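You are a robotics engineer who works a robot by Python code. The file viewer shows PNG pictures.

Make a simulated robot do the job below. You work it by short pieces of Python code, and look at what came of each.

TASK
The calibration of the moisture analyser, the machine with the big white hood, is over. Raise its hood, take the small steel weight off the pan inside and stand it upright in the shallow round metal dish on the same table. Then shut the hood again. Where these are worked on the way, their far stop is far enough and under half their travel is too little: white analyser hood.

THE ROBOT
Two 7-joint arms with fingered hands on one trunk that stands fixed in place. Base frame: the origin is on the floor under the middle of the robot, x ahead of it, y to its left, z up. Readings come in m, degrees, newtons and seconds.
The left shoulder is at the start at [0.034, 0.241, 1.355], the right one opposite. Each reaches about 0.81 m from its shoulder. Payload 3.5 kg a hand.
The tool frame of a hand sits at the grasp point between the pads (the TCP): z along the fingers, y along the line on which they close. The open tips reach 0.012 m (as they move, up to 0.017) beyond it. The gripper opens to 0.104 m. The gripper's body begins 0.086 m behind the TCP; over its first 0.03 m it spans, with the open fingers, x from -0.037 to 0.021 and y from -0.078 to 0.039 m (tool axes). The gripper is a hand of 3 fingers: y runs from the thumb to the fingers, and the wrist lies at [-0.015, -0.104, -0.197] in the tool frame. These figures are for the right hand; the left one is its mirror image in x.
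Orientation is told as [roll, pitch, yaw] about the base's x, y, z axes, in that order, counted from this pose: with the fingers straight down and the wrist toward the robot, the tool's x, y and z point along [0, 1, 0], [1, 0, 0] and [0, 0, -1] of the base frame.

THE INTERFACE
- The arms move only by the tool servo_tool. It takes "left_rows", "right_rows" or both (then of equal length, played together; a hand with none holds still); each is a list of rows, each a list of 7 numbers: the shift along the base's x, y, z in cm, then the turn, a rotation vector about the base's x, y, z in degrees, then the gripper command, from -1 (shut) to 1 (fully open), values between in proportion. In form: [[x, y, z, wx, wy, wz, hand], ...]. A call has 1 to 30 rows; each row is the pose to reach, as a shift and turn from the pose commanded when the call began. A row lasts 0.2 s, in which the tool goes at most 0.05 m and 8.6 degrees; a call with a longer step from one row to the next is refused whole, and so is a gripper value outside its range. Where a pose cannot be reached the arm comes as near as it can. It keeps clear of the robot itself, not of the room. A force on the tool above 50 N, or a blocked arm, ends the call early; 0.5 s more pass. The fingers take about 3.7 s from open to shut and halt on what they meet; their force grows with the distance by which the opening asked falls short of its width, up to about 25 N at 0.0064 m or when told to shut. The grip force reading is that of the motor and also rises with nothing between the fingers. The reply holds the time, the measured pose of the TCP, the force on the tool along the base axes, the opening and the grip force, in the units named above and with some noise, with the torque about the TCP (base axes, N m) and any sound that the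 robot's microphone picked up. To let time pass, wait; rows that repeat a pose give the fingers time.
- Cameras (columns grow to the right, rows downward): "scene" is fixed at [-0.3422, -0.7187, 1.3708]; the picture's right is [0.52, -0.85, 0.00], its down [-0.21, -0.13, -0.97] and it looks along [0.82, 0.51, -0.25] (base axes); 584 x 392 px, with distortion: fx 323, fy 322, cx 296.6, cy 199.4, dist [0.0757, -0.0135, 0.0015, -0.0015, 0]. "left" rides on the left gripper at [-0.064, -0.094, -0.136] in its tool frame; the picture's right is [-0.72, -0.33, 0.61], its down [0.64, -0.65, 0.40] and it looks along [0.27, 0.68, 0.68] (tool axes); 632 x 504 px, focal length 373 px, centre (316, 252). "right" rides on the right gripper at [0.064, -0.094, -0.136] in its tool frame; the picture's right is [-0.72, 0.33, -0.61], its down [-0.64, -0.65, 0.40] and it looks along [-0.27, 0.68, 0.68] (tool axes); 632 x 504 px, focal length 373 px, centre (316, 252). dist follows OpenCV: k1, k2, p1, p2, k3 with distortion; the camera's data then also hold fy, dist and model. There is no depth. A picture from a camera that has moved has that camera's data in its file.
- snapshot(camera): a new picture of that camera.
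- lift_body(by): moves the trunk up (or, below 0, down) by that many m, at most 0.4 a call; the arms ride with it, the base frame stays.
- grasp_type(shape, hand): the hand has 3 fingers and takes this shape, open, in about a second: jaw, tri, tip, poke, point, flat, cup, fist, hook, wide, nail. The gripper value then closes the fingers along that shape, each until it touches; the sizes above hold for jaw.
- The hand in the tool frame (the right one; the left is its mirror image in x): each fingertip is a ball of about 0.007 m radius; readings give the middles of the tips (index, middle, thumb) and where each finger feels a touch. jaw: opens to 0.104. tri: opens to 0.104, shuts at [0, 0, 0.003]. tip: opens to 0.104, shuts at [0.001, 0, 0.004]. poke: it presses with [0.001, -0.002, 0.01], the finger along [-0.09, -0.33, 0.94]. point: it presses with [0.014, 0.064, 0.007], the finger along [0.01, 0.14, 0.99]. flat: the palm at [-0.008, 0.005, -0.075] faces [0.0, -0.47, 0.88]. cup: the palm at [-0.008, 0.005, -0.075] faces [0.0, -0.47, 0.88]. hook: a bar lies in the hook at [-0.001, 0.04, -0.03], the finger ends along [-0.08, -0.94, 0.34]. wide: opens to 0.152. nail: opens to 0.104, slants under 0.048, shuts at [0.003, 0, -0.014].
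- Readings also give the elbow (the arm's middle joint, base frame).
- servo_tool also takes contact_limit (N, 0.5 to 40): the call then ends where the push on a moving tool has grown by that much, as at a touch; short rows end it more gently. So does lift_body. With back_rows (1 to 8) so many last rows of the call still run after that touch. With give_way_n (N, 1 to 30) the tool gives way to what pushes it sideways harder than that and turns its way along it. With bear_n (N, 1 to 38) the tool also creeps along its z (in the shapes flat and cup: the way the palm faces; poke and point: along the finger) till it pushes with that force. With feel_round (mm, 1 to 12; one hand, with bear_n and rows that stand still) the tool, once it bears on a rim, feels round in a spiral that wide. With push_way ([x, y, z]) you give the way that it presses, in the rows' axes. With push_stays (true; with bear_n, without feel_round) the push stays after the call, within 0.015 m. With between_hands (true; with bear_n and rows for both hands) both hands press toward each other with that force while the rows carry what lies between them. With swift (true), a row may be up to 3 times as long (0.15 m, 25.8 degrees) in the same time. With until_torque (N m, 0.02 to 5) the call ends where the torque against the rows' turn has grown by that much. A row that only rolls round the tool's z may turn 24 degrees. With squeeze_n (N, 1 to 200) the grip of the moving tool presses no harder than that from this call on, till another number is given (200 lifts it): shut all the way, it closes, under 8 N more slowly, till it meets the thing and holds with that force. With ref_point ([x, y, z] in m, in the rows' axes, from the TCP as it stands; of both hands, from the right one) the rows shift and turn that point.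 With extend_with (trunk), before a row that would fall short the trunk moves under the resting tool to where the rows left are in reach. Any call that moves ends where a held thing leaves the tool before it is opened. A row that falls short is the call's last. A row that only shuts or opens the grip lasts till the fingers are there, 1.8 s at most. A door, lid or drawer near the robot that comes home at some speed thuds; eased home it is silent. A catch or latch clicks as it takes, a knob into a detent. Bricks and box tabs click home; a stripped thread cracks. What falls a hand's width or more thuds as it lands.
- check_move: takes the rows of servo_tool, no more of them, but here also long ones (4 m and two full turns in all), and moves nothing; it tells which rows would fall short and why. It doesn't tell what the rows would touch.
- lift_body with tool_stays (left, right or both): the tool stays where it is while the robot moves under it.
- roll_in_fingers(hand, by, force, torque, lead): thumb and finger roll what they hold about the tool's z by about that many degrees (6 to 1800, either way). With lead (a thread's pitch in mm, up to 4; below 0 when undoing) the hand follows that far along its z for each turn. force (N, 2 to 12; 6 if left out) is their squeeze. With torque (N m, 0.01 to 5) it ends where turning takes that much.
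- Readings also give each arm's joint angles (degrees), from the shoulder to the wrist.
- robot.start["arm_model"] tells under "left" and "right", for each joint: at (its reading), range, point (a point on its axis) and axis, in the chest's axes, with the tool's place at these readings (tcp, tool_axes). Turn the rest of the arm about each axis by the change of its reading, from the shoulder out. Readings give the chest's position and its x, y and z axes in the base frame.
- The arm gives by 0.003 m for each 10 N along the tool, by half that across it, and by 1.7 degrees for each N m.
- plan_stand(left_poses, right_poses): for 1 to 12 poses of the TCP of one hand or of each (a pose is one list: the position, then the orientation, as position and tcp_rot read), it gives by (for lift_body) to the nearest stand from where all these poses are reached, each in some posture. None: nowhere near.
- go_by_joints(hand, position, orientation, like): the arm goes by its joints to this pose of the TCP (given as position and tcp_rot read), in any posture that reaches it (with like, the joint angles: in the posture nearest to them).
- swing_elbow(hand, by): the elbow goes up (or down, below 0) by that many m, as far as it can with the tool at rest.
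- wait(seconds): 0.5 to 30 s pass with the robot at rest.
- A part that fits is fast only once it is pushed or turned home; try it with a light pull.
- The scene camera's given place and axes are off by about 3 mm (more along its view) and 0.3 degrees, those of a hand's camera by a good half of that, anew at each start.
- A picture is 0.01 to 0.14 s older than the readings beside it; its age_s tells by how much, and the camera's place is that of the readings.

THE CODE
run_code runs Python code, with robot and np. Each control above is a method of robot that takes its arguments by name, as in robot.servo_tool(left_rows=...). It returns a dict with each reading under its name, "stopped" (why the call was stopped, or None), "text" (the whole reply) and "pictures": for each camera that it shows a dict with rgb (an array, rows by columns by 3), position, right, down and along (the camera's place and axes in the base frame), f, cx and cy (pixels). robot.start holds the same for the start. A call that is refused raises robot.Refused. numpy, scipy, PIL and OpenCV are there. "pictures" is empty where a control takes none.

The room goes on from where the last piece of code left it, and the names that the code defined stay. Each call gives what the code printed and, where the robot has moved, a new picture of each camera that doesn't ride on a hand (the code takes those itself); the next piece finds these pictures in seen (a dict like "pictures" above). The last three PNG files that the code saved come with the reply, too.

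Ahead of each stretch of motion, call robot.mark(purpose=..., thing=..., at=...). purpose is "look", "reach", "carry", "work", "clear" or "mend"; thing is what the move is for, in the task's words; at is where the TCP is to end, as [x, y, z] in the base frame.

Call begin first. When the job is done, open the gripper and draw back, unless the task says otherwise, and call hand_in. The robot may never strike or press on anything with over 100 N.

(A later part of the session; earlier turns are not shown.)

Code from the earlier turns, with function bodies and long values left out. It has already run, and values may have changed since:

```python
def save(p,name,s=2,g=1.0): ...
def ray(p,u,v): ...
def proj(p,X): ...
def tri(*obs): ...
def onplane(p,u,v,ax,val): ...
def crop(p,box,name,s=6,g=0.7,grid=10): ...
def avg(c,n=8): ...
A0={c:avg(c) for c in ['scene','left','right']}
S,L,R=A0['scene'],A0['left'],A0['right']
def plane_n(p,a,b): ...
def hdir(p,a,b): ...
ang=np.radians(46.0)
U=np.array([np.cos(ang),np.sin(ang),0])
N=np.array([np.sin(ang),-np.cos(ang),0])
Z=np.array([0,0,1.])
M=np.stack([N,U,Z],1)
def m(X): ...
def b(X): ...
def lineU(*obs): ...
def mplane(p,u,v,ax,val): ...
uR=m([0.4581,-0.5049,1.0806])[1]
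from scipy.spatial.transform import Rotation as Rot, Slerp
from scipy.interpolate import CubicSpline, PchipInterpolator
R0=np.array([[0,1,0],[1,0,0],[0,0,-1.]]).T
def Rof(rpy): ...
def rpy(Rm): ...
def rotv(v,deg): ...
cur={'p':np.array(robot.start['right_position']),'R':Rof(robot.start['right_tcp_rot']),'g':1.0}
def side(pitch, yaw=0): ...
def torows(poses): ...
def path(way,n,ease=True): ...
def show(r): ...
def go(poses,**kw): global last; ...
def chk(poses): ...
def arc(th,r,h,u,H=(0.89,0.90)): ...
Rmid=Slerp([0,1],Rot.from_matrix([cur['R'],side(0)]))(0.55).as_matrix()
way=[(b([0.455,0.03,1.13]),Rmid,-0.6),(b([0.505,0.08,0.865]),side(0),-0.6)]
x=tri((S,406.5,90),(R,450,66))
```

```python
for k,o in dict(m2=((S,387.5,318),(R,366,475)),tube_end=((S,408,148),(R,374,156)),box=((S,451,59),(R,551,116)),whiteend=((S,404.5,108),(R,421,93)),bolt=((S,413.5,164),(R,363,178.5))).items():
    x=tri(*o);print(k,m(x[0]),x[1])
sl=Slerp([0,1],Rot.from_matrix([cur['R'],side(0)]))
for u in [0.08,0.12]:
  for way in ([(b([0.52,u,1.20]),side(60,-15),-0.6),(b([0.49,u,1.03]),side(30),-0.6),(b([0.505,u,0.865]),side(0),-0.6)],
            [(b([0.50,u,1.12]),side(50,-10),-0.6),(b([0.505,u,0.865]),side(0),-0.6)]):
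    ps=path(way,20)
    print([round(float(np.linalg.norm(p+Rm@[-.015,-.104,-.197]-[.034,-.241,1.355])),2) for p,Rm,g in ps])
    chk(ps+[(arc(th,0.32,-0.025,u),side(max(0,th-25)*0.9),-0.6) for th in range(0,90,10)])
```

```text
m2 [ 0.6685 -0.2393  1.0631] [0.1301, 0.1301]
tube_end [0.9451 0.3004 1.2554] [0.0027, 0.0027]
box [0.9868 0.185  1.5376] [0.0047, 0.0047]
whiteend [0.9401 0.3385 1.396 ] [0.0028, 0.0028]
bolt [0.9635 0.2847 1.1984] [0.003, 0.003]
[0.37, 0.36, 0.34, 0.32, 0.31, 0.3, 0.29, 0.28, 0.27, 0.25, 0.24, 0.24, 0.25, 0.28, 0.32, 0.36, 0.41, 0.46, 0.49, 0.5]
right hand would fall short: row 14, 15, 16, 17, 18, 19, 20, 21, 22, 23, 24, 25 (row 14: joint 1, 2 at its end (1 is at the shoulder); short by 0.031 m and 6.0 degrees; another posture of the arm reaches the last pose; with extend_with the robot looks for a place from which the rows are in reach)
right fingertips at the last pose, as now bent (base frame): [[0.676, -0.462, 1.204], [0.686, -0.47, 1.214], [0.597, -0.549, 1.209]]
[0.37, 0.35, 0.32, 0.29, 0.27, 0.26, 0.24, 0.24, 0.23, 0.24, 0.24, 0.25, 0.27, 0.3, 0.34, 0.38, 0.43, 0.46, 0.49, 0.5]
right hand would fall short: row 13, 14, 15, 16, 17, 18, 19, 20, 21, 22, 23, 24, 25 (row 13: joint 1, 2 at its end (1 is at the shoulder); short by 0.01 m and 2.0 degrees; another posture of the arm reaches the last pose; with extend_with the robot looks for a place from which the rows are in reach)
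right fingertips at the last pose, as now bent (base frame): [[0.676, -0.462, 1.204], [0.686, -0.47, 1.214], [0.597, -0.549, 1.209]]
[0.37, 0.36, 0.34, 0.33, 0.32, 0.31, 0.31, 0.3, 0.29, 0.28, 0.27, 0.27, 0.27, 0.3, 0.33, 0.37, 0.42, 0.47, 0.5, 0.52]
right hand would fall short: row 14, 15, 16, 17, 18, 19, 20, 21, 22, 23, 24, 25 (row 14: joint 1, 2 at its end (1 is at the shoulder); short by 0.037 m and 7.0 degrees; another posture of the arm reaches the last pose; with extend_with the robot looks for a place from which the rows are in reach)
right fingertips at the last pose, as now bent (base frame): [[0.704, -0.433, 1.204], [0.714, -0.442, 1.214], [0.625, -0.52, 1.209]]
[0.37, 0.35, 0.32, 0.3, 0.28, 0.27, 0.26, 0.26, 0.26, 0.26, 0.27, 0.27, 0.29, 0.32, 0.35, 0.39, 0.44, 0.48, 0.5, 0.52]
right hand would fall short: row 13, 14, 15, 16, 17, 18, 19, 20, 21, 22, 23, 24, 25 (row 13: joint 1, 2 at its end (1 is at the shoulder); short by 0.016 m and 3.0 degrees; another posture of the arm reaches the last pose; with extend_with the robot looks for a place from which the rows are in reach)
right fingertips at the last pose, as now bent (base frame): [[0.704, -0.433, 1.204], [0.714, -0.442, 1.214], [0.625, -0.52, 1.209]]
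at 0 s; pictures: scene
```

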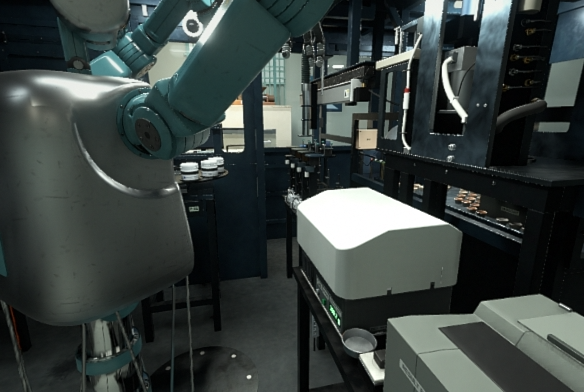

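```python
from scipy.optimize import least_squares
AM=robot.start['arm_model']['right']
chest=[np.array(robot.start['chest position']),np.array(robot.start['chest axes']).T]
def rod(a,t):
    K=np.array([[0,-a[2],a[1]],[a[2],0,-a[0]],[-a[1],a[0],0]]);return np.eye(3)+np.sin(t)*K+(1-np.cos(t))*K@K
AX=np.array(AM['axis']);AX/=np.linalg.norm(AX,axis=1)[:,None];PT=np.array(AM['point']);Q0=np.array(AM['at']);RG=np.array(AM['range'])
def fk(q):
    Rm=chest[1].copy();t=chest[0].copy();pts=[]
    for i in range(7):
        pts.append(Rm@PT[i]+t)
        r=rod(AX[i],np.radians(q[i]-Q0[i]));t=t+Rm@(PT[i]-r@PT[i]);Rm=Rm@r
    return Rm@AM['tcp']+t,Rm@np.array(AM['tool_axes']).T,pts
print(fk(Q0)[0])
def ik(p,Rm,q0,w=1e-5):
    def f(q):
        a,B,_=fk(q);return np.r_[a-p,0.2*Rot.from_matrix(B@Rm.T).as_rotvec(),w*(q-q0)]
    s=least_squares(f,np.clip(q0,RG[:,0]+1,RG[:,1]-1),bounds=(RG[:,0],RG[:,1]),max_nfev=60);return s.x,np.linalg.norm(s.fun[:6])
rng=np.random.default_rng(0)
def allik(p,Rm,n=25):
    out=[]
    for i in range(n):
        q,e=ik(p,Rm,rng.uniform(RG[:,0],RG[:,1]))
        if e<1e-3 and all(np.abs(q-o).max()>15 for o in out): out.append(q)
    for q in sorted(out,key=lambda q:q[1]): print('  ',q.round(0),'elbow',m(fk(q)[2][3]).round(2))
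print('side');allik(b([0.555,0.08,0.865]),side(0))
print('side 45 top');allik(arc(60,.32,-.025,.08),side(30))
print('thumb left');allik(b([0.555,0.08,0.865]),side(0,35)@rotv([0,0,1],180))
print('palm down');allik(b([0.555,0.08,0.865]),side(0,0)@rotv([0,0,1],90))
print((side(0,0)@rotv([0,0,1],90))[:,1])
```

```text
[ 0.29310455 -0.33989044  1.48757619]
side
   [ 44. -23. 127.  66.  55. -85. 120.] elbow [0.25 0.04 1.13]
   [  44.  -23.  127.   66. -125.   85.  -60.] elbow [0.25 0.04 1.13]
   [  6. -22.  50.  66. -67.  47. -55.] elbow [ 0.15 -0.06  1.07]
   [ 52. -15. 147.  66.  38. -93. 112.] elbow [0.3  0.04 1.14]
   [ -5.  -5.  14.  66. -15.  33. -81.] elbow [ 0.17 -0.14  1.05]
   [  -6.    4.   -1.   66. -164.  -33.   80.] elbow [ 0.2  -0.17  1.05]
   [  -5.   11.  -12.   66.   37.   36. -111.] elbow [ 0.22 -0.19  1.06]
   [  -5.   12.  -15.   66. -140.  -37.   67.] elbow [ 0.22 -0.2   1.06]
   [  -1.   21.  -32.   66.   63.   45. -123.] elbow [ 0.26 -0.21  1.07]
   [  49.   25. -138.   66.  143.   93. -112.] elbow [ 0.4  -0.1   1.15]
   [  48.   26. -136.   66.  -39.  -92.   67.] elbow [ 0.4  -0.1   1.14]
   [   4.   26.  -44.   66. -104.  -52.   53.] elbow [ 0.29 -0.21  1.08]
   [ 21.  34. -81.  66. -77. -70.  53.] elbow [ 0.36 -0.19  1.1 ]
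   [ 30.  34. -98.  66. -66. -78.  56.] elbow [ 0.38 -0.17  1.12]
side 45 top
   [101. -23. 116. 109. 160.  73.   0.] elbow [0.33 0.12 1.39]
   [125.  -2. 147. 109. -28. -59. 146.] elbow [0.39 0.03 1.5 ]
   [125.  -2. 147. 109. 152.  59. -34.] elbow [0.39 0.03 1.5 ]
   [  32.   -0.   32.  109. -164.   76.   80.] elbow [ 0.32 -0.04  1.11]
   [  20.   39.    1.  109. -152.   58.  125.] elbow [ 0.4  -0.22  1.14]
   [ 34.  68. -35. 109.  25. -44. -18.] elbow [ 0.44 -0.28  1.26]
   [ 115.   72. -132.  109.   10.  -35.   24.] elbow [ 0.47 -0.27  1.38]
   [  49.   73.  -54.  109. -158.   41.  172.] elbow [ 0.45 -0.29  1.29]
   [  89.   76. -102.  109. -164.   37. -170.] elbow [ 0.46 -0.28  1.34]
   [ 81.  76. -92. 109.  17. -37.   7.] elbow [ 0.46 -0.28  1.33]
   [-58. 111.  38. 109.   7. -34.  31.] elbow [ 0.47 -0.26  1.4 ]
   [-42. 147.  -6. 109. -23. -41.  99.] elbow [ 0.45 -0.13  1.52]
thumb left
   [  18.  -23.   61.   42.  164.  -55. -106.] elbow [ 0.19 -0.02  1.08]
   [ 14. -20.  47.  42.  -1.  54.  68.] elbow [ 0.19 -0.03  1.07]
   [ 45. -16. 147.  42.  81. -79. -90.] elbow [0.27 0.03 1.12]
   [ 10. -14.  25.  42.  25.  56.  58.] elbow [ 0.19 -0.06  1.06]
   [  9.   1. -17.  42.  73.  68.  46.] elbow [ 0.23 -0.11  1.06]
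   [ 12.   8. -38.  42.  94.  76.  45.] elbow [ 0.26 -0.12  1.06]
   [ 17.  13. -57.  42. 112.  84.  47.] elbow [ 0.29 -0.12  1.07]
   [  37.   13. -117.   42.  -14.  -97. -118.] elbow [ 0.34 -0.07  1.1 ]
   [ 26.  15. -84.  42. 136.  92.  52.] elbow [ 0.32 -0.1   1.08]
palm down
[1.54245143e-16 1.59725522e-16 1.00000000e+00]
at 0 s; pictures: none, as the robot has not moved
```

```python
qs=np.array(robot.start['right_joint angles'])
for pre,pit in [([0.49,0.08,0.87],0)]:
    qg,e=ik(b(pre),side(pit),np.array([4,30,-44,66,-104,-52,53.]));print(qg.round(),e)
    ps=[]
    for t in np.linspace(0,1,25)[1:]:
        p,Rm,pts=fk(qs+(qg-qs)*t);ps.append((p,Rm,-0.6));print(round(t,2),m(p).round(2),'z',m(Rm[:,2]).round(2),'wrist',m(pts[5]).round(2),'elb',m(pts[3]).round(2))
    chk(ps+[(arc(th,0.32,-0.025,.08),side(max(0,th-25)*0.9),-0.6) for th in range(0,72,12)])
```

```text
[  -3.   25.  -45.   75. -103.  -56.   45.] 8.358248725925824e-07
0.04 [ 0.5  -0.05  1.48] z [ 0.04  0.03 -1.  ] wrist [ 0.42 -0.13  1.67] elb [ 0.36 -0.35  1.5 ]
0.08 [ 0.55 -0.06  1.46] z [ 0.08  0.05 -1.  ] wrist [ 0.45 -0.14  1.65] elb [ 0.38 -0.35  1.48]
0.12 [ 0.6  -0.08  1.44] z [ 0.12  0.04 -0.99] wrist [ 0.49 -0.14  1.62] elb [ 0.39 -0.35  1.46]
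0.17 [ 0.64 -0.09  1.41] z [ 0.15  0.02 -0.99] wrist [ 0.52 -0.15  1.59] elb [ 0.4  -0.35  1.44]
0.21 [ 0.68 -0.11  1.38] z [ 0.19 -0.03 -0.98] wrist [ 0.55 -0.15  1.56] elb [ 0.41 -0.35  1.42]
0.25 [ 0.71 -0.14  1.35] z [ 0.21 -0.09 -0.97] wrist [ 0.57 -0.15  1.52] elb [ 0.41 -0.35  1.4 ]
0.29 [ 0.74 -0.16  1.31] z [ 0.24 -0.16 -0.96] wrist [ 0.59 -0.16  1.48] elb [ 0.42 -0.35  1.38]
0.33 [ 0.76 -0.18  1.28] z [ 0.25 -0.24 -0.94] wrist [ 0.61 -0.16  1.44] elb [ 0.42 -0.35  1.35]
0.38 [ 0.77 -0.19  1.24] z [ 0.27 -0.33 -0.91] wrist [ 0.62 -0.15  1.4 ] elb [ 0.42 -0.34  1.33]
0.42 [ 0.78 -0.21  1.21] z [ 0.29 -0.41 -0.86] wrist [ 0.63 -0.15  1.35] elb [ 0.42 -0.34  1.31]
0.46 [ 0.79 -0.22  1.17] z [ 0.31 -0.5  -0.81] wrist [ 0.63 -0.15  1.31] elb [ 0.42 -0.33  1.29]
0.5 [ 0.79 -0.23  1.14] z [ 0.33 -0.57 -0.75] wrist [ 0.63 -0.14  1.26] elb [ 0.42 -0.33  1.26]
0.54 [ 0.79 -0.23  1.11] z [ 0.36 -0.64 -0.68] wrist [ 0.62 -0.14  1.22] elb [ 0.41 -0.32  1.24]
0.58 [ 0.78 -0.23  1.08] z [ 0.41 -0.69 -0.6 ] wrist [ 0.61 -0.13  1.18] elb [ 0.4  -0.32  1.22]
0.62 [ 0.78 -0.22  1.05] z [ 0.46 -0.72 -0.52] wrist [ 0.59 -0.12  1.13] elb [ 0.4  -0.31  1.2 ]
0.67 [ 0.76 -0.2   1.02] z [ 0.52 -0.73 -0.43] wrist [ 0.57 -0.11  1.09] elb [ 0.39 -0.3   1.18]
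0.71 [ 0.75 -0.18  1.  ] z [ 0.6  -0.72 -0.35] wrist [ 0.55 -0.1   1.05] elb [ 0.37 -0.3   1.16]
0.75 [ 0.73 -0.16  0.97] z [ 0.67 -0.68 -0.28] wrist [ 0.52 -0.09  1.02] elb [ 0.36 -0.29  1.15]
0.79 [ 0.7  -0.12  0.95] z [ 0.75 -0.62 -0.21] wrist [ 0.49 -0.08  0.99] elb [ 0.35 -0.28  1.13]
0.83 [ 0.67 -0.09  0.93] z [ 0.83 -0.53 -0.15] wrist [ 0.45 -0.07  0.96] elb [ 0.33 -0.27  1.11]
0.88 [ 0.64 -0.05  0.91] z [ 0.9  -0.42 -0.11] wrist [ 0.41 -0.06  0.93] elb [ 0.31 -0.26  1.1 ]
0.92 [ 0.59 -0.01  0.89] z [ 0.95 -0.3  -0.07] wrist [ 0.38 -0.05  0.91] elb [ 0.3  -0.25  1.09]
0.96 [0.55 0.04 0.88] z [ 0.99 -0.15 -0.03] wrist [ 0.33 -0.04  0.9 ] elb [ 0.28 -0.24  1.08]
1.0 [0.49 0.08 0.87] z [ 1. -0.  0.] wrist [ 0.29 -0.02  0.89] elb [ 0.26 -0.23  1.07]
every row is in reach
right fingertips at the last pose, as now bent (base frame): [[0.604, -0.393, 1.157], [0.612, -0.399, 1.171], [0.525, -0.478, 1.163]]
at 0 s; pictures: scene
```

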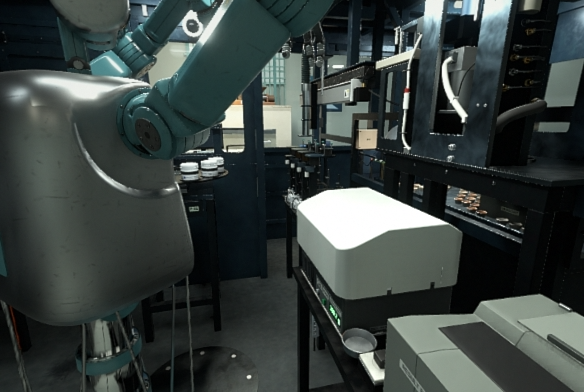

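```python
tail=lambda u:[(arc(th,0.32,-0.025,u),side(max(0,th-25)*0.9),-0.6) for th in range(0,90,12)]
cands={
'a':[(b([0.56,-0.03,1.22]),side(90,-25),-0.6),(b([0.50,0.02,1.02]),side(65,-10),-0.6),(b([0.50,0.08,0.865]),side(0),-0.6)],
'b':[(b([0.50,-0.03,1.05]),side(85,-25),-0.6),(b([0.50,0.08,0.865]),side(0),-0.6)],
'c':[(b([0.50,0.02,1.05]),side(75,-15),-0.6),(b([0.50,0.08,0.865]),side(0),-0.6)],
'd':[(b([0.50,-0.12,1.10]),side(85,-25),-0.6),(b([0.50,0.08,0.865]),side(0),-0.6)],
'e':[(b([0.60,-0.05,1.24]),side(80,-25),-0.6),(b([0.50,0.0,1.02]),side(75,-10),-0.6),(b([0.50,0.08,0.865]),side(0),-0.6)],
}
for k,w in cands.items():
    print(k);chk(path(w,22)+tail(0.08))
```

```text
a
every row is in reach
right fingertips at the last pose, as now bent (base frame): [[0.691, -0.477, 1.209], [0.702, -0.486, 1.218], [0.613, -0.564, 1.214]]
b
every row is in reach
right fingertips at the last pose, as now bent (base frame): [[0.691, -0.477, 1.209], [0.702, -0.486, 1.218], [0.613, -0.564, 1.214]]
c
every row is in reach
right fingertips at the last pose, as now bent (base frame): [[0.691, -0.477, 1.209], [0.702, -0.486, 1.218], [0.613, -0.564, 1.214]]
d
every row is in reach
right fingertips at the last pose, as now bent (base frame): [[0.691, -0.477, 1.209], [0.702, -0.486, 1.218], [0.613, -0.564, 1.214]]
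e
every row is in reach
right fingertips at the last pose, as now bent (base frame): [[0.691, -0.477, 1.209], [0.702, -0.486, 1.218], [0.613, -0.564, 1.214]]
at 0 s; pictures: scene
```

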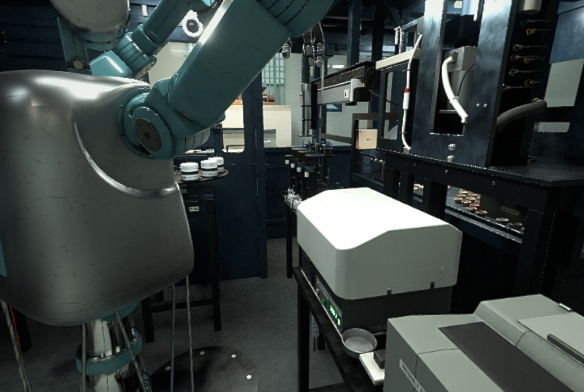

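```python
w=[(b([0.475,0.02,1.05]),side(75,-15),-0.6),(b([0.50,0.08,0.865]),side(0),-0.6)]
ps=path(w,24)
t=robot.check_move(right_rows=[[float(x) for x in r] for r in torows(ps)])['text'];print(t)
if t.startswith('every'):
    robot.mark(purpose='reach',thing='white analyser hood',at=b([0.558,0.08,0.868]).tolist())
    go(ps)
    A1={c:avg(c) for c in ['scene','right']}
    crop(A1['right'],(0,0,632,504),'a.png',2,0.6,20)
    crop(A1['scene'],(200,170,480,392),'b.png',4,0.6)
```

```text
right hand would fall short: row 6, 7, 8, 9, 10, 11, 12, 13, 14, 15, 16, 17, 18, 19, 20, 21, 22, 23, 24 (row 6: joint 4 at its end (1 is at the shoulder); short by 0.023 m and 2.0 degrees; another posture of the arm reaches the last pose; with extend_with the robot looks for a place from which the rows are in reach)
right fingertips at the last pose, as now bent (base frame): [[0.457, -0.251, 0.858], [0.459, -0.25, 0.875], [0.375, -0.334, 0.865]]
at 0 s; pictures: scene
```

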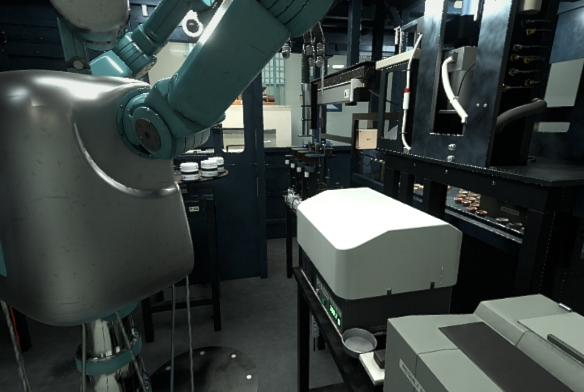

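```python
def ok(ps):
    t=robot.check_move(right_rows=[[float(x) for x in r] for r in torows(ps)])['text'];print(t);return t.startswith('every')
w=[(b([0.53,0.0,1.22]),side(85,-25),-0.6),(b([0.485,0.025,1.04]),side(68,-12),-0.6),(b([0.50,0.08,0.865]),side(0),-0.6)]
ps=path(w,24)
if ok(ps):
    robot.mark(purpose='reach',thing='white analyser hood',at=b([0.558,0.08,0.868]).tolist())
    go(ps)
    A1={c:avg(c) for c in ['scene','right']}
    crop(A1['right'],(0,0,632,504),'a.png',2,0.6,20)
    crop(A1['scene'],(200,170,480,392),'b.png',4,0.6)
```

```text
every row is in reach
right fingertips at the last pose, as now bent (base frame): [[0.457, -0.251, 0.858], [0.459, -0.25, 0.875], [0.375, -0.334, 0.865]]
stopped None | t 5.2 | pos(m) [0.4993 0.0797 0.8641] rpy [-90.1, 0.4, 46.2] | F(m) [ 0.   0.  -0.2] T [-0.02  0.02  0.04] | open 0.0198 0.0
 tips [[0.0063, 0.0188, 0.0046], [-0.0112, 0.017, 0.0039], [0.0004, -0.0192, 0.003]] q [-6.1, 20.5, -35.6, 72.9, -112.9, -49.8, 49.0] elbow(m) [ 0.2397 -0.226   1.0635]
 > right joints allow a turn about the tool's z of: [40.0, -20.0]
at 5 s; pictures: scene, a.png, b.png
```

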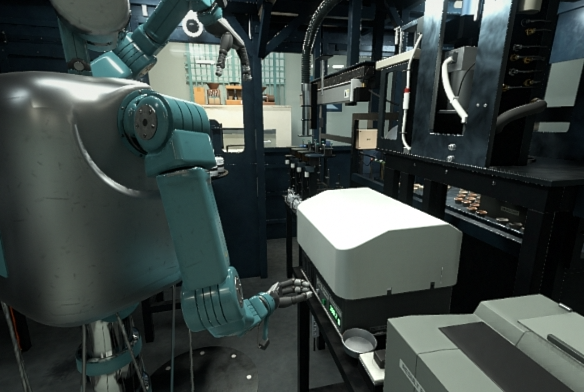

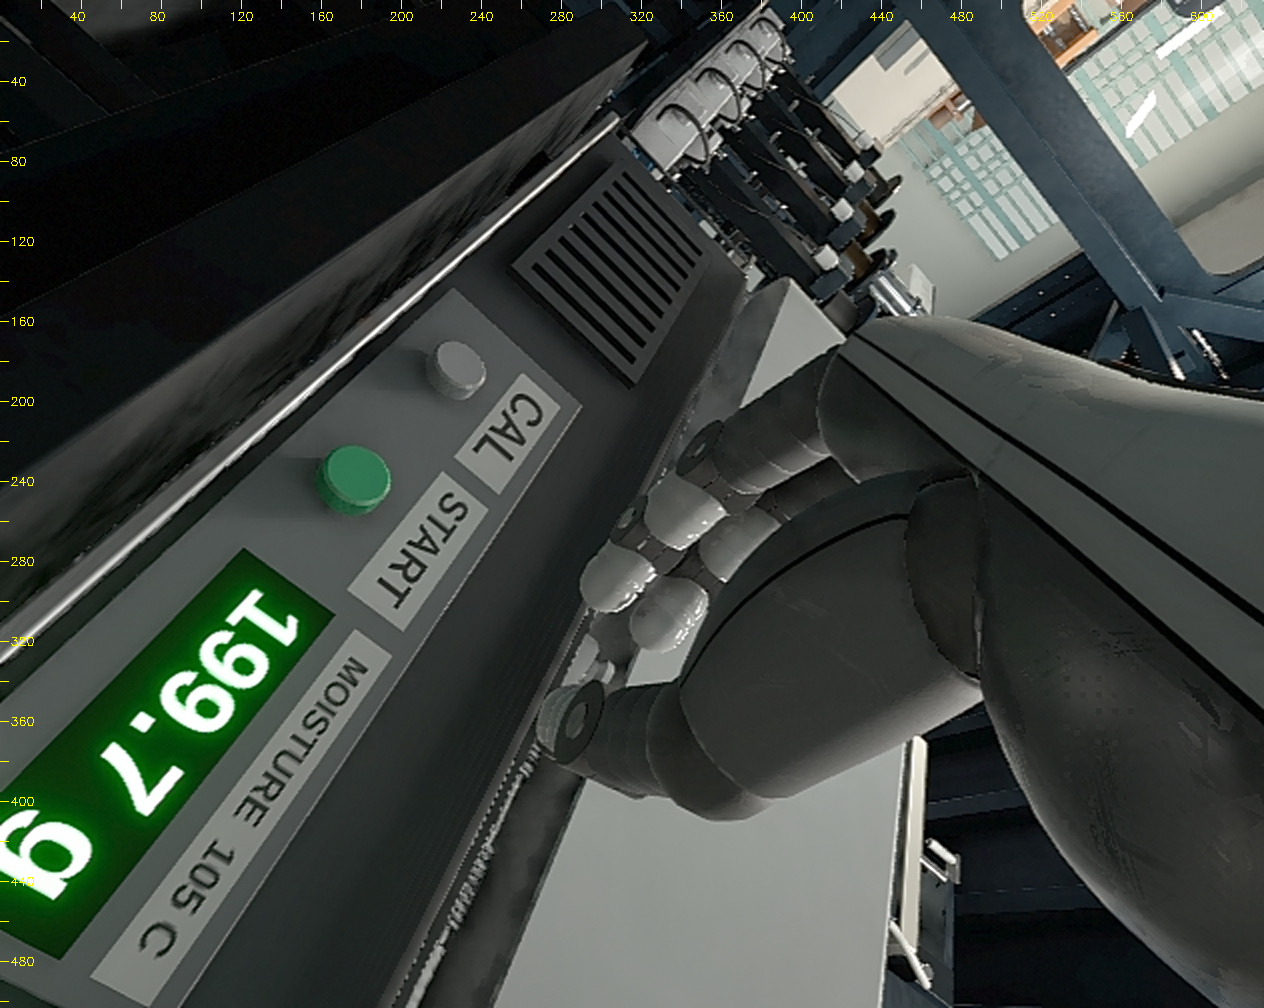

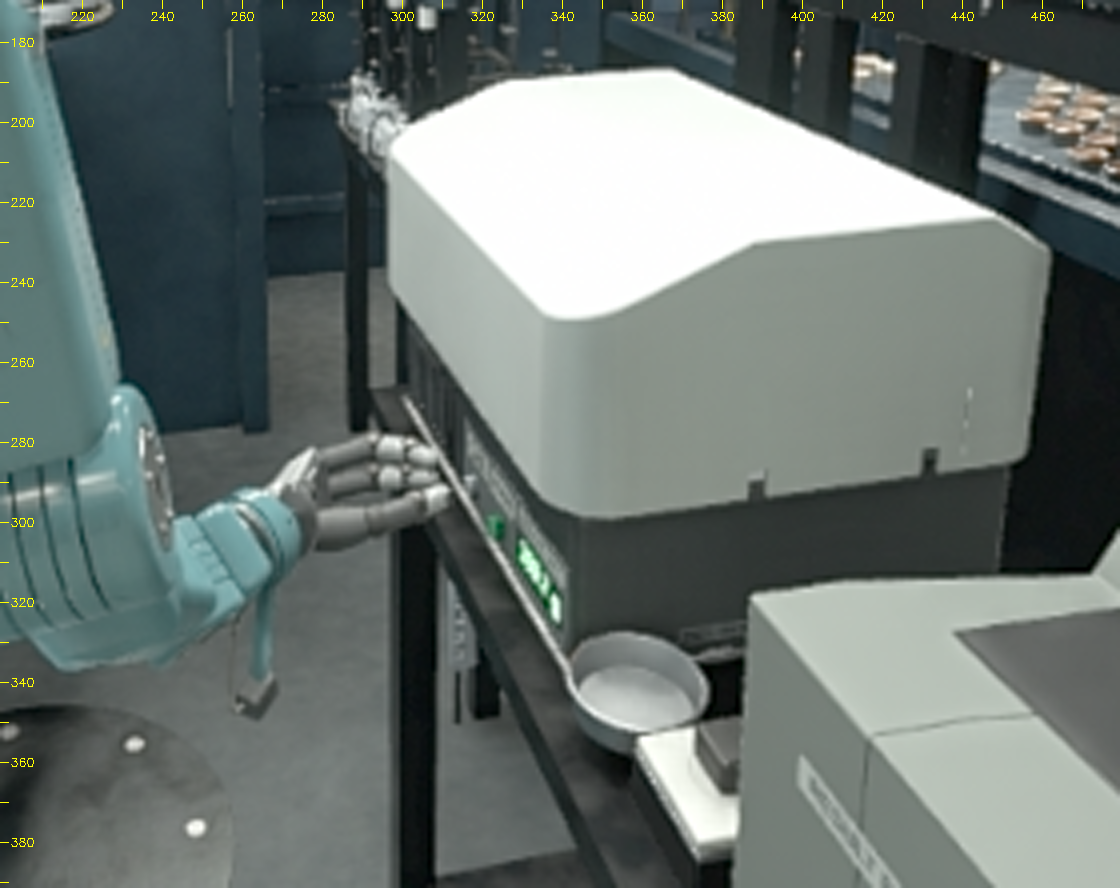

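```python
H=A1['right'];print(m(H['position']))
print('lip',lineU((S,315,269),(L,560,291.3),(R,128,290),(H,270,446)))
print('lip2',lineU((S,315,269),(L,560,291.3),(R,128,290),(H,385,165)))
print('top',lineU((S,316.5,228),(L,550,261),(R,150.5,263.5),(H,448,420)))
print('green',m(tri((S,323,301.5),(R,126,332.5),(H,176,240))[0]))
print('plinth',lineU((S,320,304),(L,560,304),(R,120.5,310),(H,150,198)))
for uv in [(194,502),(210,490),(225,455)]: print(mplane(H,*uv,0,0.575),mplane(H,*uv,2,0.895))
print('panel top',mplane(H,290,202,0,0.573))
crop(H,(170,280,370,504),'a.png',5,0.6)
crop(H,(300,90,460,250),'b.png',6,0.6)
```

```text
[ 0.3631 -0.0154  0.8016]
lip (array([0.5475, 0.8988]), array([-0.0041,  0.001 ,  0.0032,  0.001 ]))
lip2 (array([0.5475, 0.8987]), array([-0.0041,  0.001 ,  0.0032,  0.001 ]))
top (array([0.5481, 1.0348]), array([-0.0013, -0.0005,  0.0021,  0.0006]))
green [0.5647 0.1169 0.7954]
plinth (array([0.5665, 0.7679]), array([-0.0024, -0.0001,  0.0022,  0.0006]))
[0.575  0.0113 0.8872] [0.5942 0.0137 0.895 ]
[0.575  0.0189 0.8922] [0.5815 0.02   0.895 ]
[0.575  0.036  0.8912] [0.5839 0.0381 0.895 ]
panel top [0.573  0.2217 0.8429]
at 5 s; pictures: a.png, b.png
```

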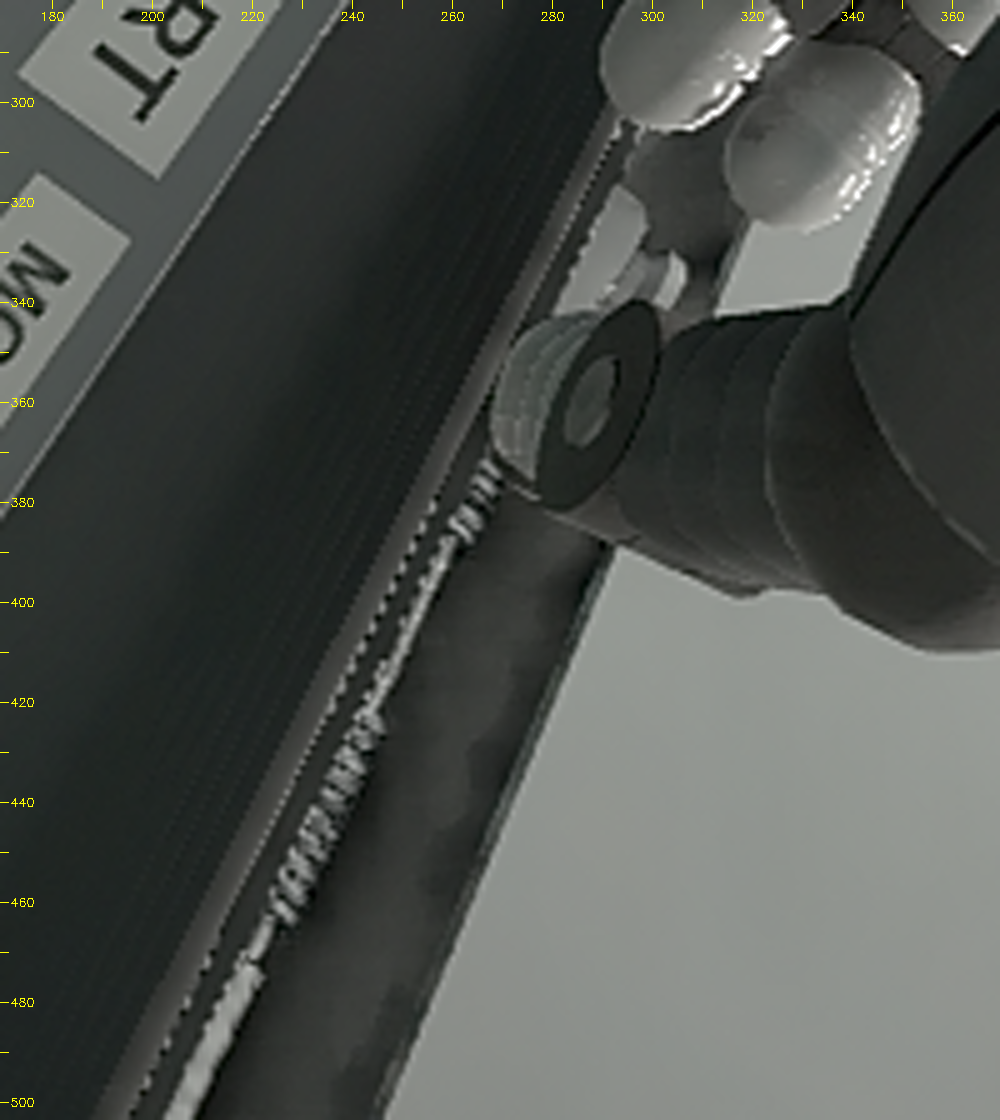

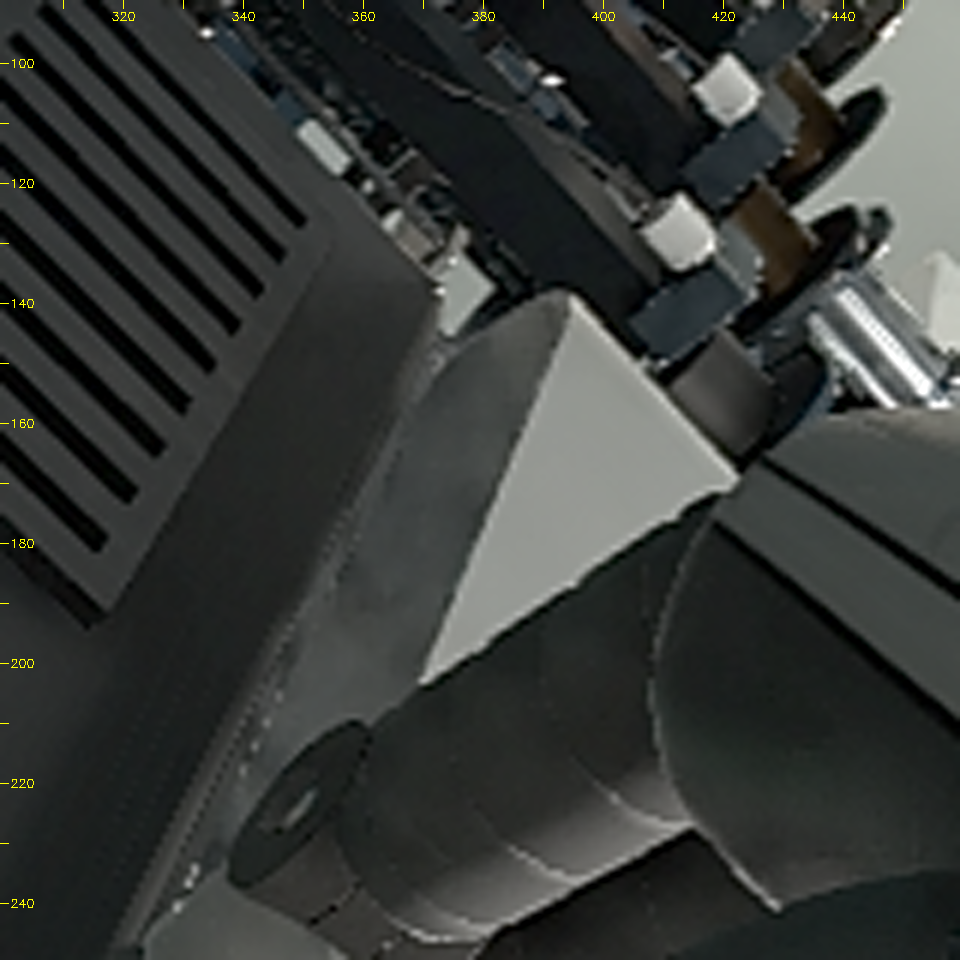

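```python
go([(b([n,0.08,z]),side(0),-0.6) for n,z in [(0.515,0.866),(0.535,0.868),(0.551,0.869),(0.558,0.871)]])
robot.mark(purpose='work',thing='white analyser hood',at=arc(60,.32,-.02,.08).tolist())
go([(b([n,0.08,z]),side(0),-0.6) for n,z in [(0.558,0.88),(0.558,0.89),(0.559,0.90),(0.561,0.91),(0.566,0.92),(0.570,0.93)]],contact_limit=30)
A2={c:avg(c,4) for c in ['scene','right']}
crop(A2['right'],(0,0,632,504),'a.png',2,0.6,20)
crop(A2['scene'],(260,150,480,392),'b.png',5,0.6)
```

```text
stopped None | t 6.5 | pos(m) [0.5574 0.0797 0.8721] rpy [-90.0, 0.4, 46.1] | F(m) [0.4 0.4 0.8] T [ 0.02 -0.02  0.01] | open 0.0198 0.1
 tips [[0.0063, 0.0188, 0.0046], [-0.0112, 0.017, 0.0039], [0.0004, -0.0192, 0.003]] q [-0.4, 23.7, -34.6, 69.0, -111.1, -45.8, 53.0] elbow(m) [ 0.275  -0.2177  1.0669]
 > right joints allow a turn about the tool's z of: [40.0, -20.0]
stopped None | t 9.3 | pos(m) [0.5686 0.0797 0.93  ] rpy [-90.1, 0.6, 46.2] | F(m) [-1.6 -0.2 -2.5] T [-0.09 -0.13  0.08] | open 0.02 0.1
 tips [[0.0063, 0.0188, 0.0046], [-0.0106, 0.0178, 0.0046], [0.0004, -0.0192, 0.003]] q [-5.9, 27.3, -27.0, 86.3, -101.3, -37.4, 38.7] elbow(m) [ 0.2687 -0.2518  1.0782]
 > right_touch: [-, [-0.0189, 0.0448, -0.0311], -]
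 > right joints allow a turn about the tool's z of: [70.0, -10.0]
at 9 s; pictures: scene, a.png, b.png
```

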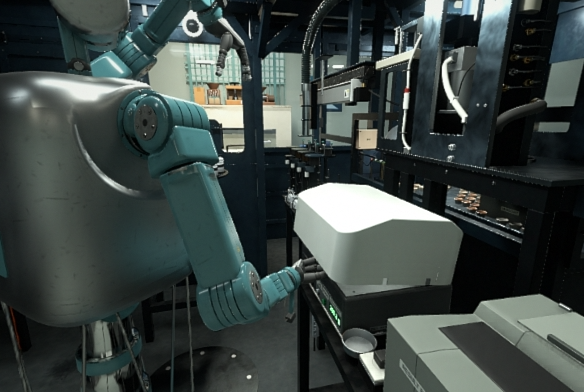

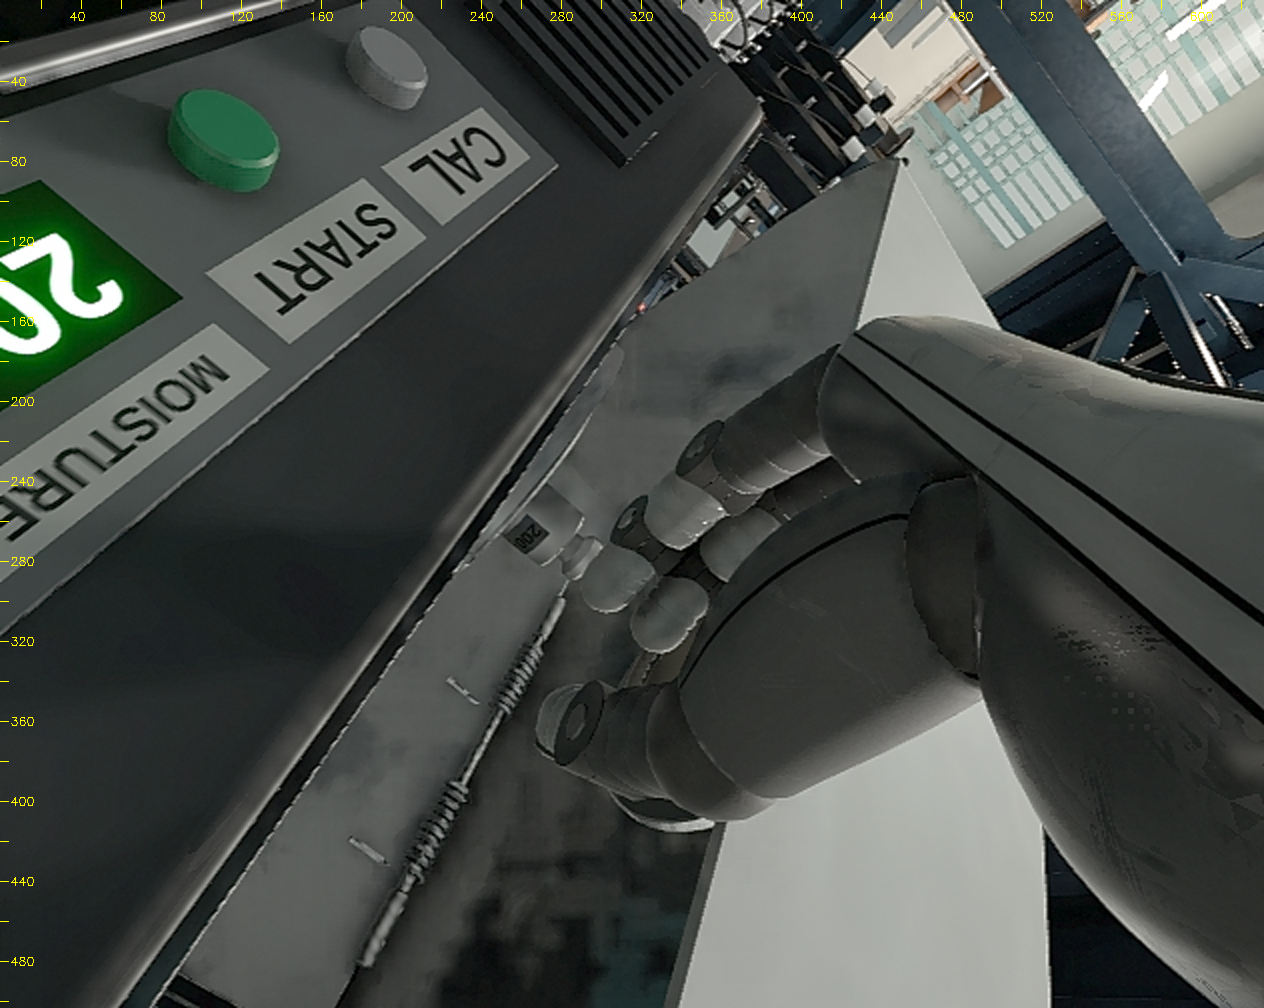

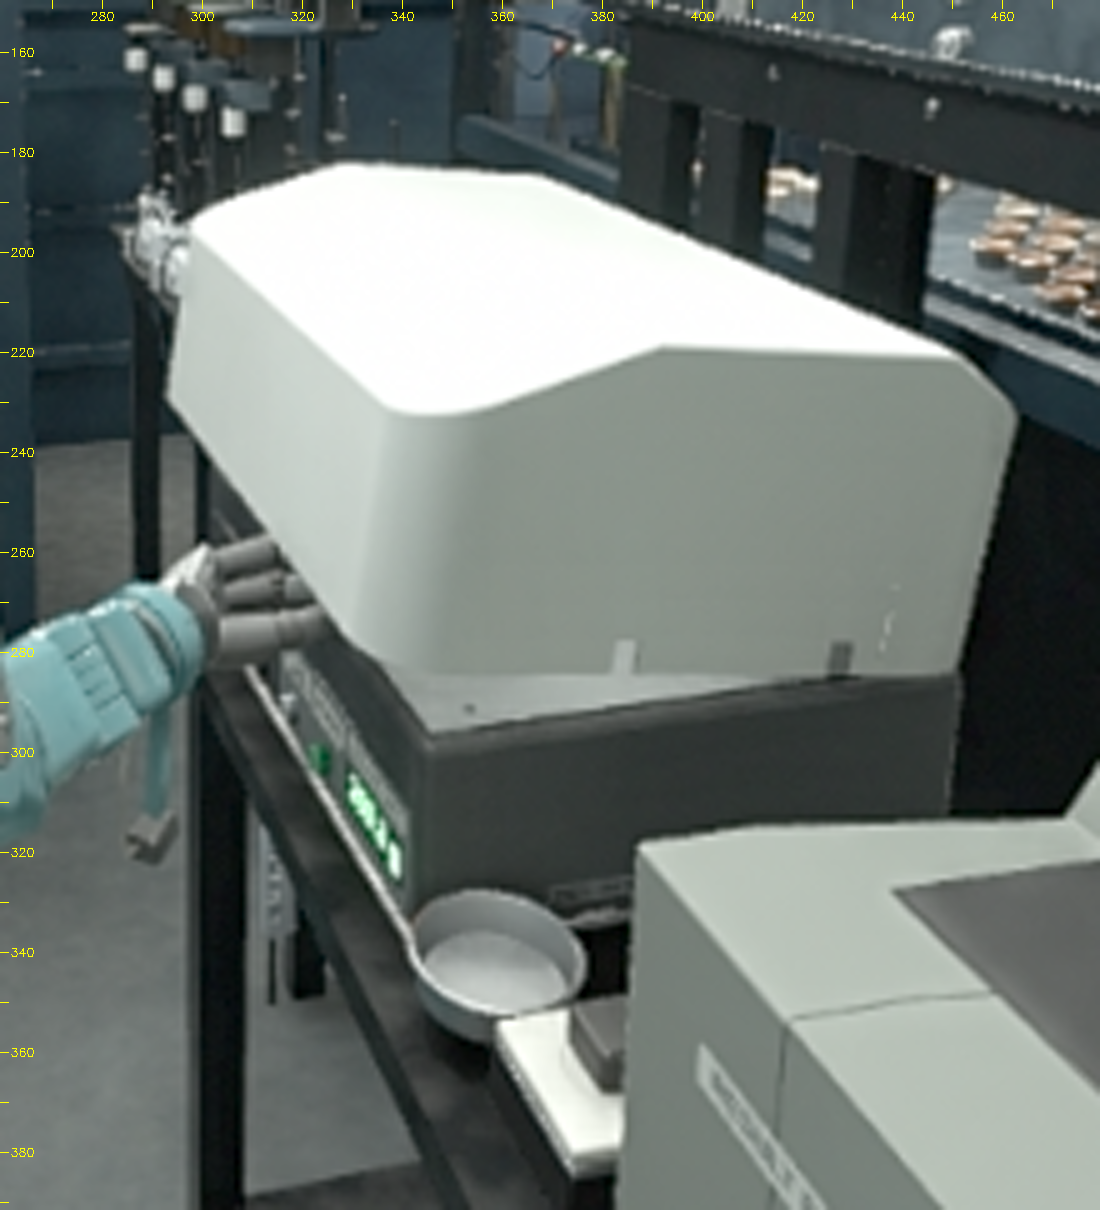

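```python
def rigid(a,c):
    a=np.array([mplane(S,*x,1,uR)[[0,2]] for x in a]);c=np.array([mplane(S,*x,1,uR)[[0,2]] for x in c])
    def f(x):
        t=np.radians(x[2]);Rr=np.array([[np.cos(t),np.sin(t)],[-np.sin(t),np.cos(t)]]);return ((a-x[:2])@Rr.T+x[:2]-c).ravel()
    s=least_squares(f,[0.9,1.05,10]);return s.x.round(4),s.fun.round(4)
a0=[(388,230.3),(447.5,223.7),(388.5,287),(432,281.5),(441.7,267)]
print(rigid(a0,[(392,218.7),(449.5,220.8),(384.6,277.5),(428,278),(439,266.5)]))
print('base corner',mplane(S,345.5,296,2,0.893),mplane(S,451,285,2,0.893))
```

```text
(array([0.9025, 1.0325, 7.7612]), array([-0.0004, -0.0013,  0.0024, -0.0019, -0.0001, -0.0006, -0.0011,
       -0.0011, -0.0008,  0.0049]))
base corner [ 0.5787 -0.0227  0.893 ] [ 0.8967 -0.0373  0.893 ]
at 9 s; pictures: none, as the robot has not moved
```

```python
HG=[0.902,1.038]
def lipP(th,u=0.08): return arc(th,HG[0]-0.548,0.898-HG[1],u,HG)
def liftpose(th,g=-0.6):
    Rm=side(max(0,0.68*(th-8)));return (lipP(th)-Rm@[-0.019,0,-0.034],Rm,g)
print(m(liftpose(8)[0]))
ps=[liftpose(t) for t in [9.5,12,15.5,19,22.5,26,29.5,33,36,38.5,40]]
if ok(ps):
    go(ps)
    A3={c:avg(c,4) for c in ['scene','right']}
    crop(A3['right'],(0,0,632,504),'a.png',2,0.6,20)
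    crop(A3['scene'],(280,120,480,340),'b.png',5,0.6)
```

```text
[0.566  0.08   0.9296]
every row is in reach
right fingertips at the last pose, as now bent (base frame): [[0.475, -0.324, 1.12], [0.48, -0.328, 1.136], [0.45, -0.351, 1.126]]
stopped None | t 12.0 | pos(m) [0.5649 0.0795 1.1268] rpy [-68.1, 0.0, 46.3] | F(m) [-0.4 -0.3 -1.2] T [-0.09 -0.04  0.03] | open 0.0199 0.1
 tips [[0.0063, 0.0188, 0.0046], [-0.0106, 0.0172, 0.0035], [0.0004, -0.0192, 0.003]] q [-0.7, 47.3, -15.0, 135.9, -8.4, -59.4, -21.5] elbow(m) [ 0.3553 -0.2918  1.1435]
 > right_touch: [-, [-0.0177, 0.0404, -0.0235], -]
 > right joints allow a turn about the tool's z of: [50.0, -190.0]
at 12 s; pictures: scene, a.png, b.png
```

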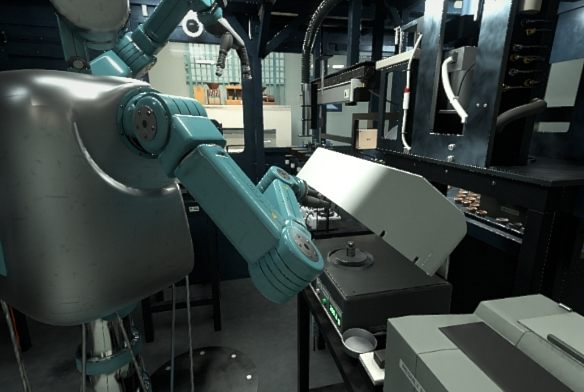

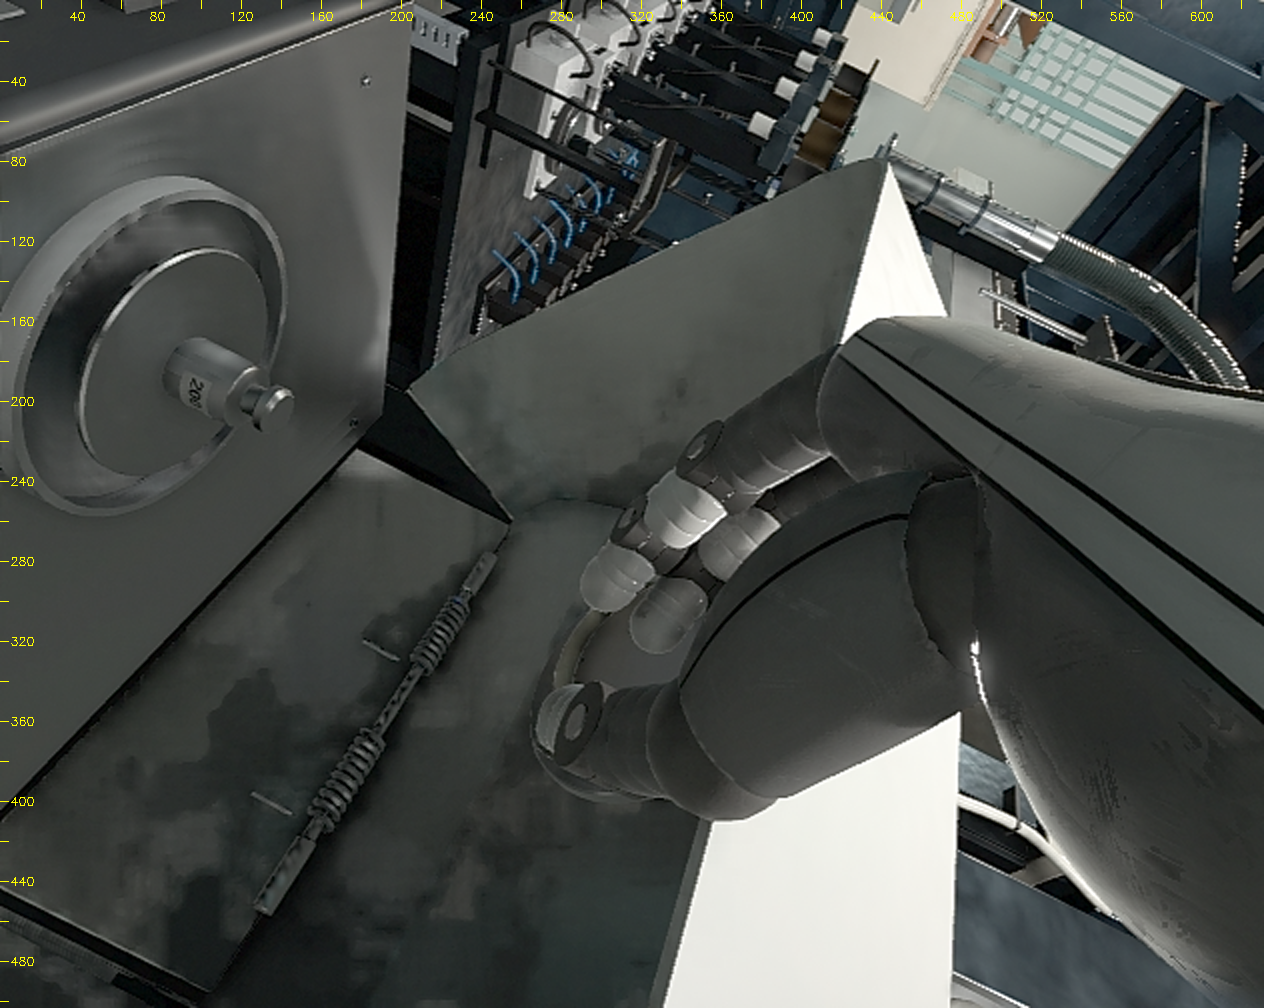

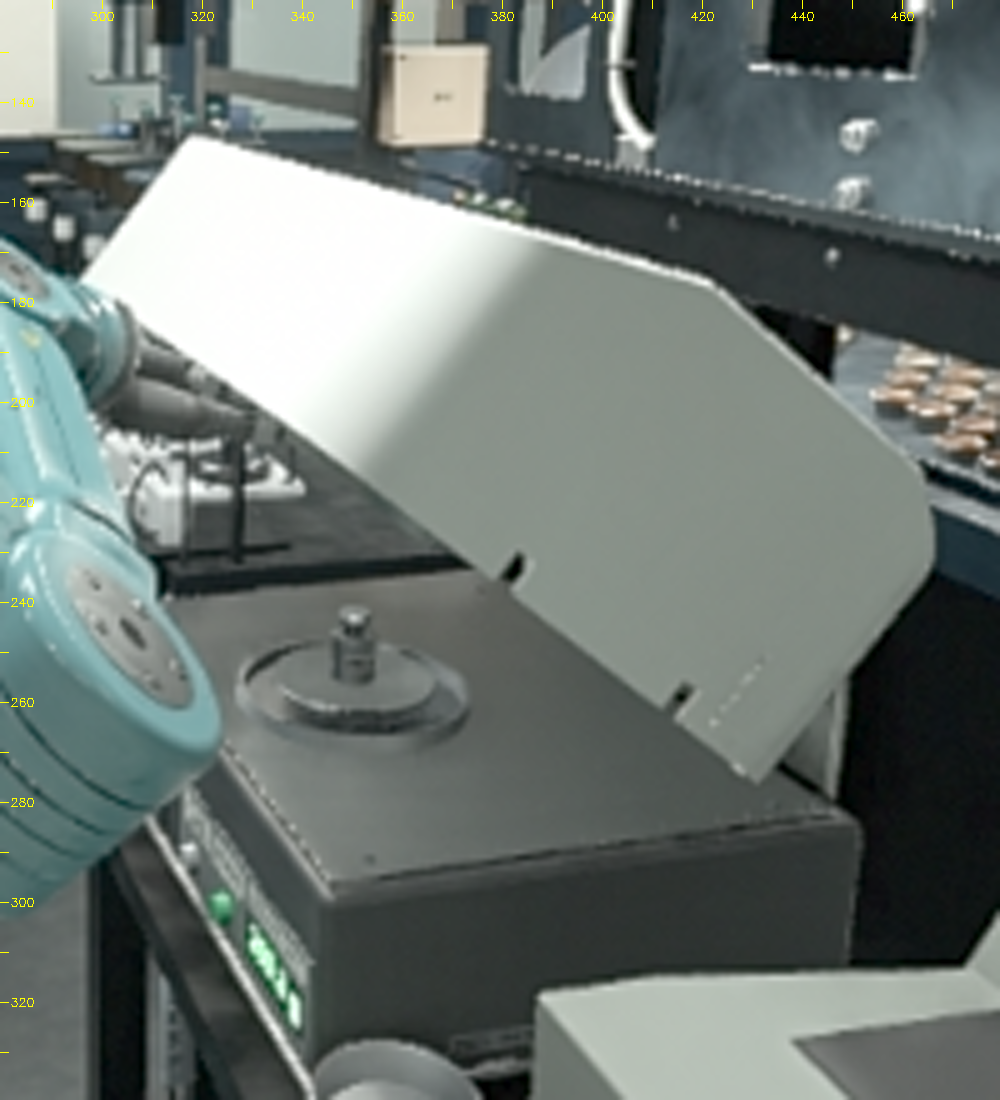

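```python
print(rigid(a0,[(421,176),(463,211),(384.5,231.5),(417,257),(432,251.5)]))
H3=A3['right']
x=tri((S,350.3,241.7),(H3,139,202));print('weight top',m(x[0]),x[1])
x=tri((S,350.3,241.7),(H3,139,202),(A2['right'],296,281));print('weight top',m(x[0]),x[1])
x=tri((S,375.5,237.8),(H3,176,210.5));print('screw',m(x[0]),x[1])
crop(H3,(60,150,170,240),'a.png',10,0.6)
crop(A3['scene'],(320,230,380,275),'b.png',16,0.6)
```

```text
(array([ 0.9173,  1.0348, 37.9899]), array([-0.0021, -0.0029,  0.0009, -0.0052, -0.002 ,  0.0013,  0.0009,
        0.0009,  0.0023,  0.0059]))
weight top [0.6869 0.1983 0.9522] [0.0005, 0.0005]
weight top [0.6813 0.1919 0.9569] [0.0028, 0.0019, 0.0019]
screw [0.8691 0.3582 0.8903] [0.0012, 0.0012]
at 12 s; pictures: a.png, b.png
```

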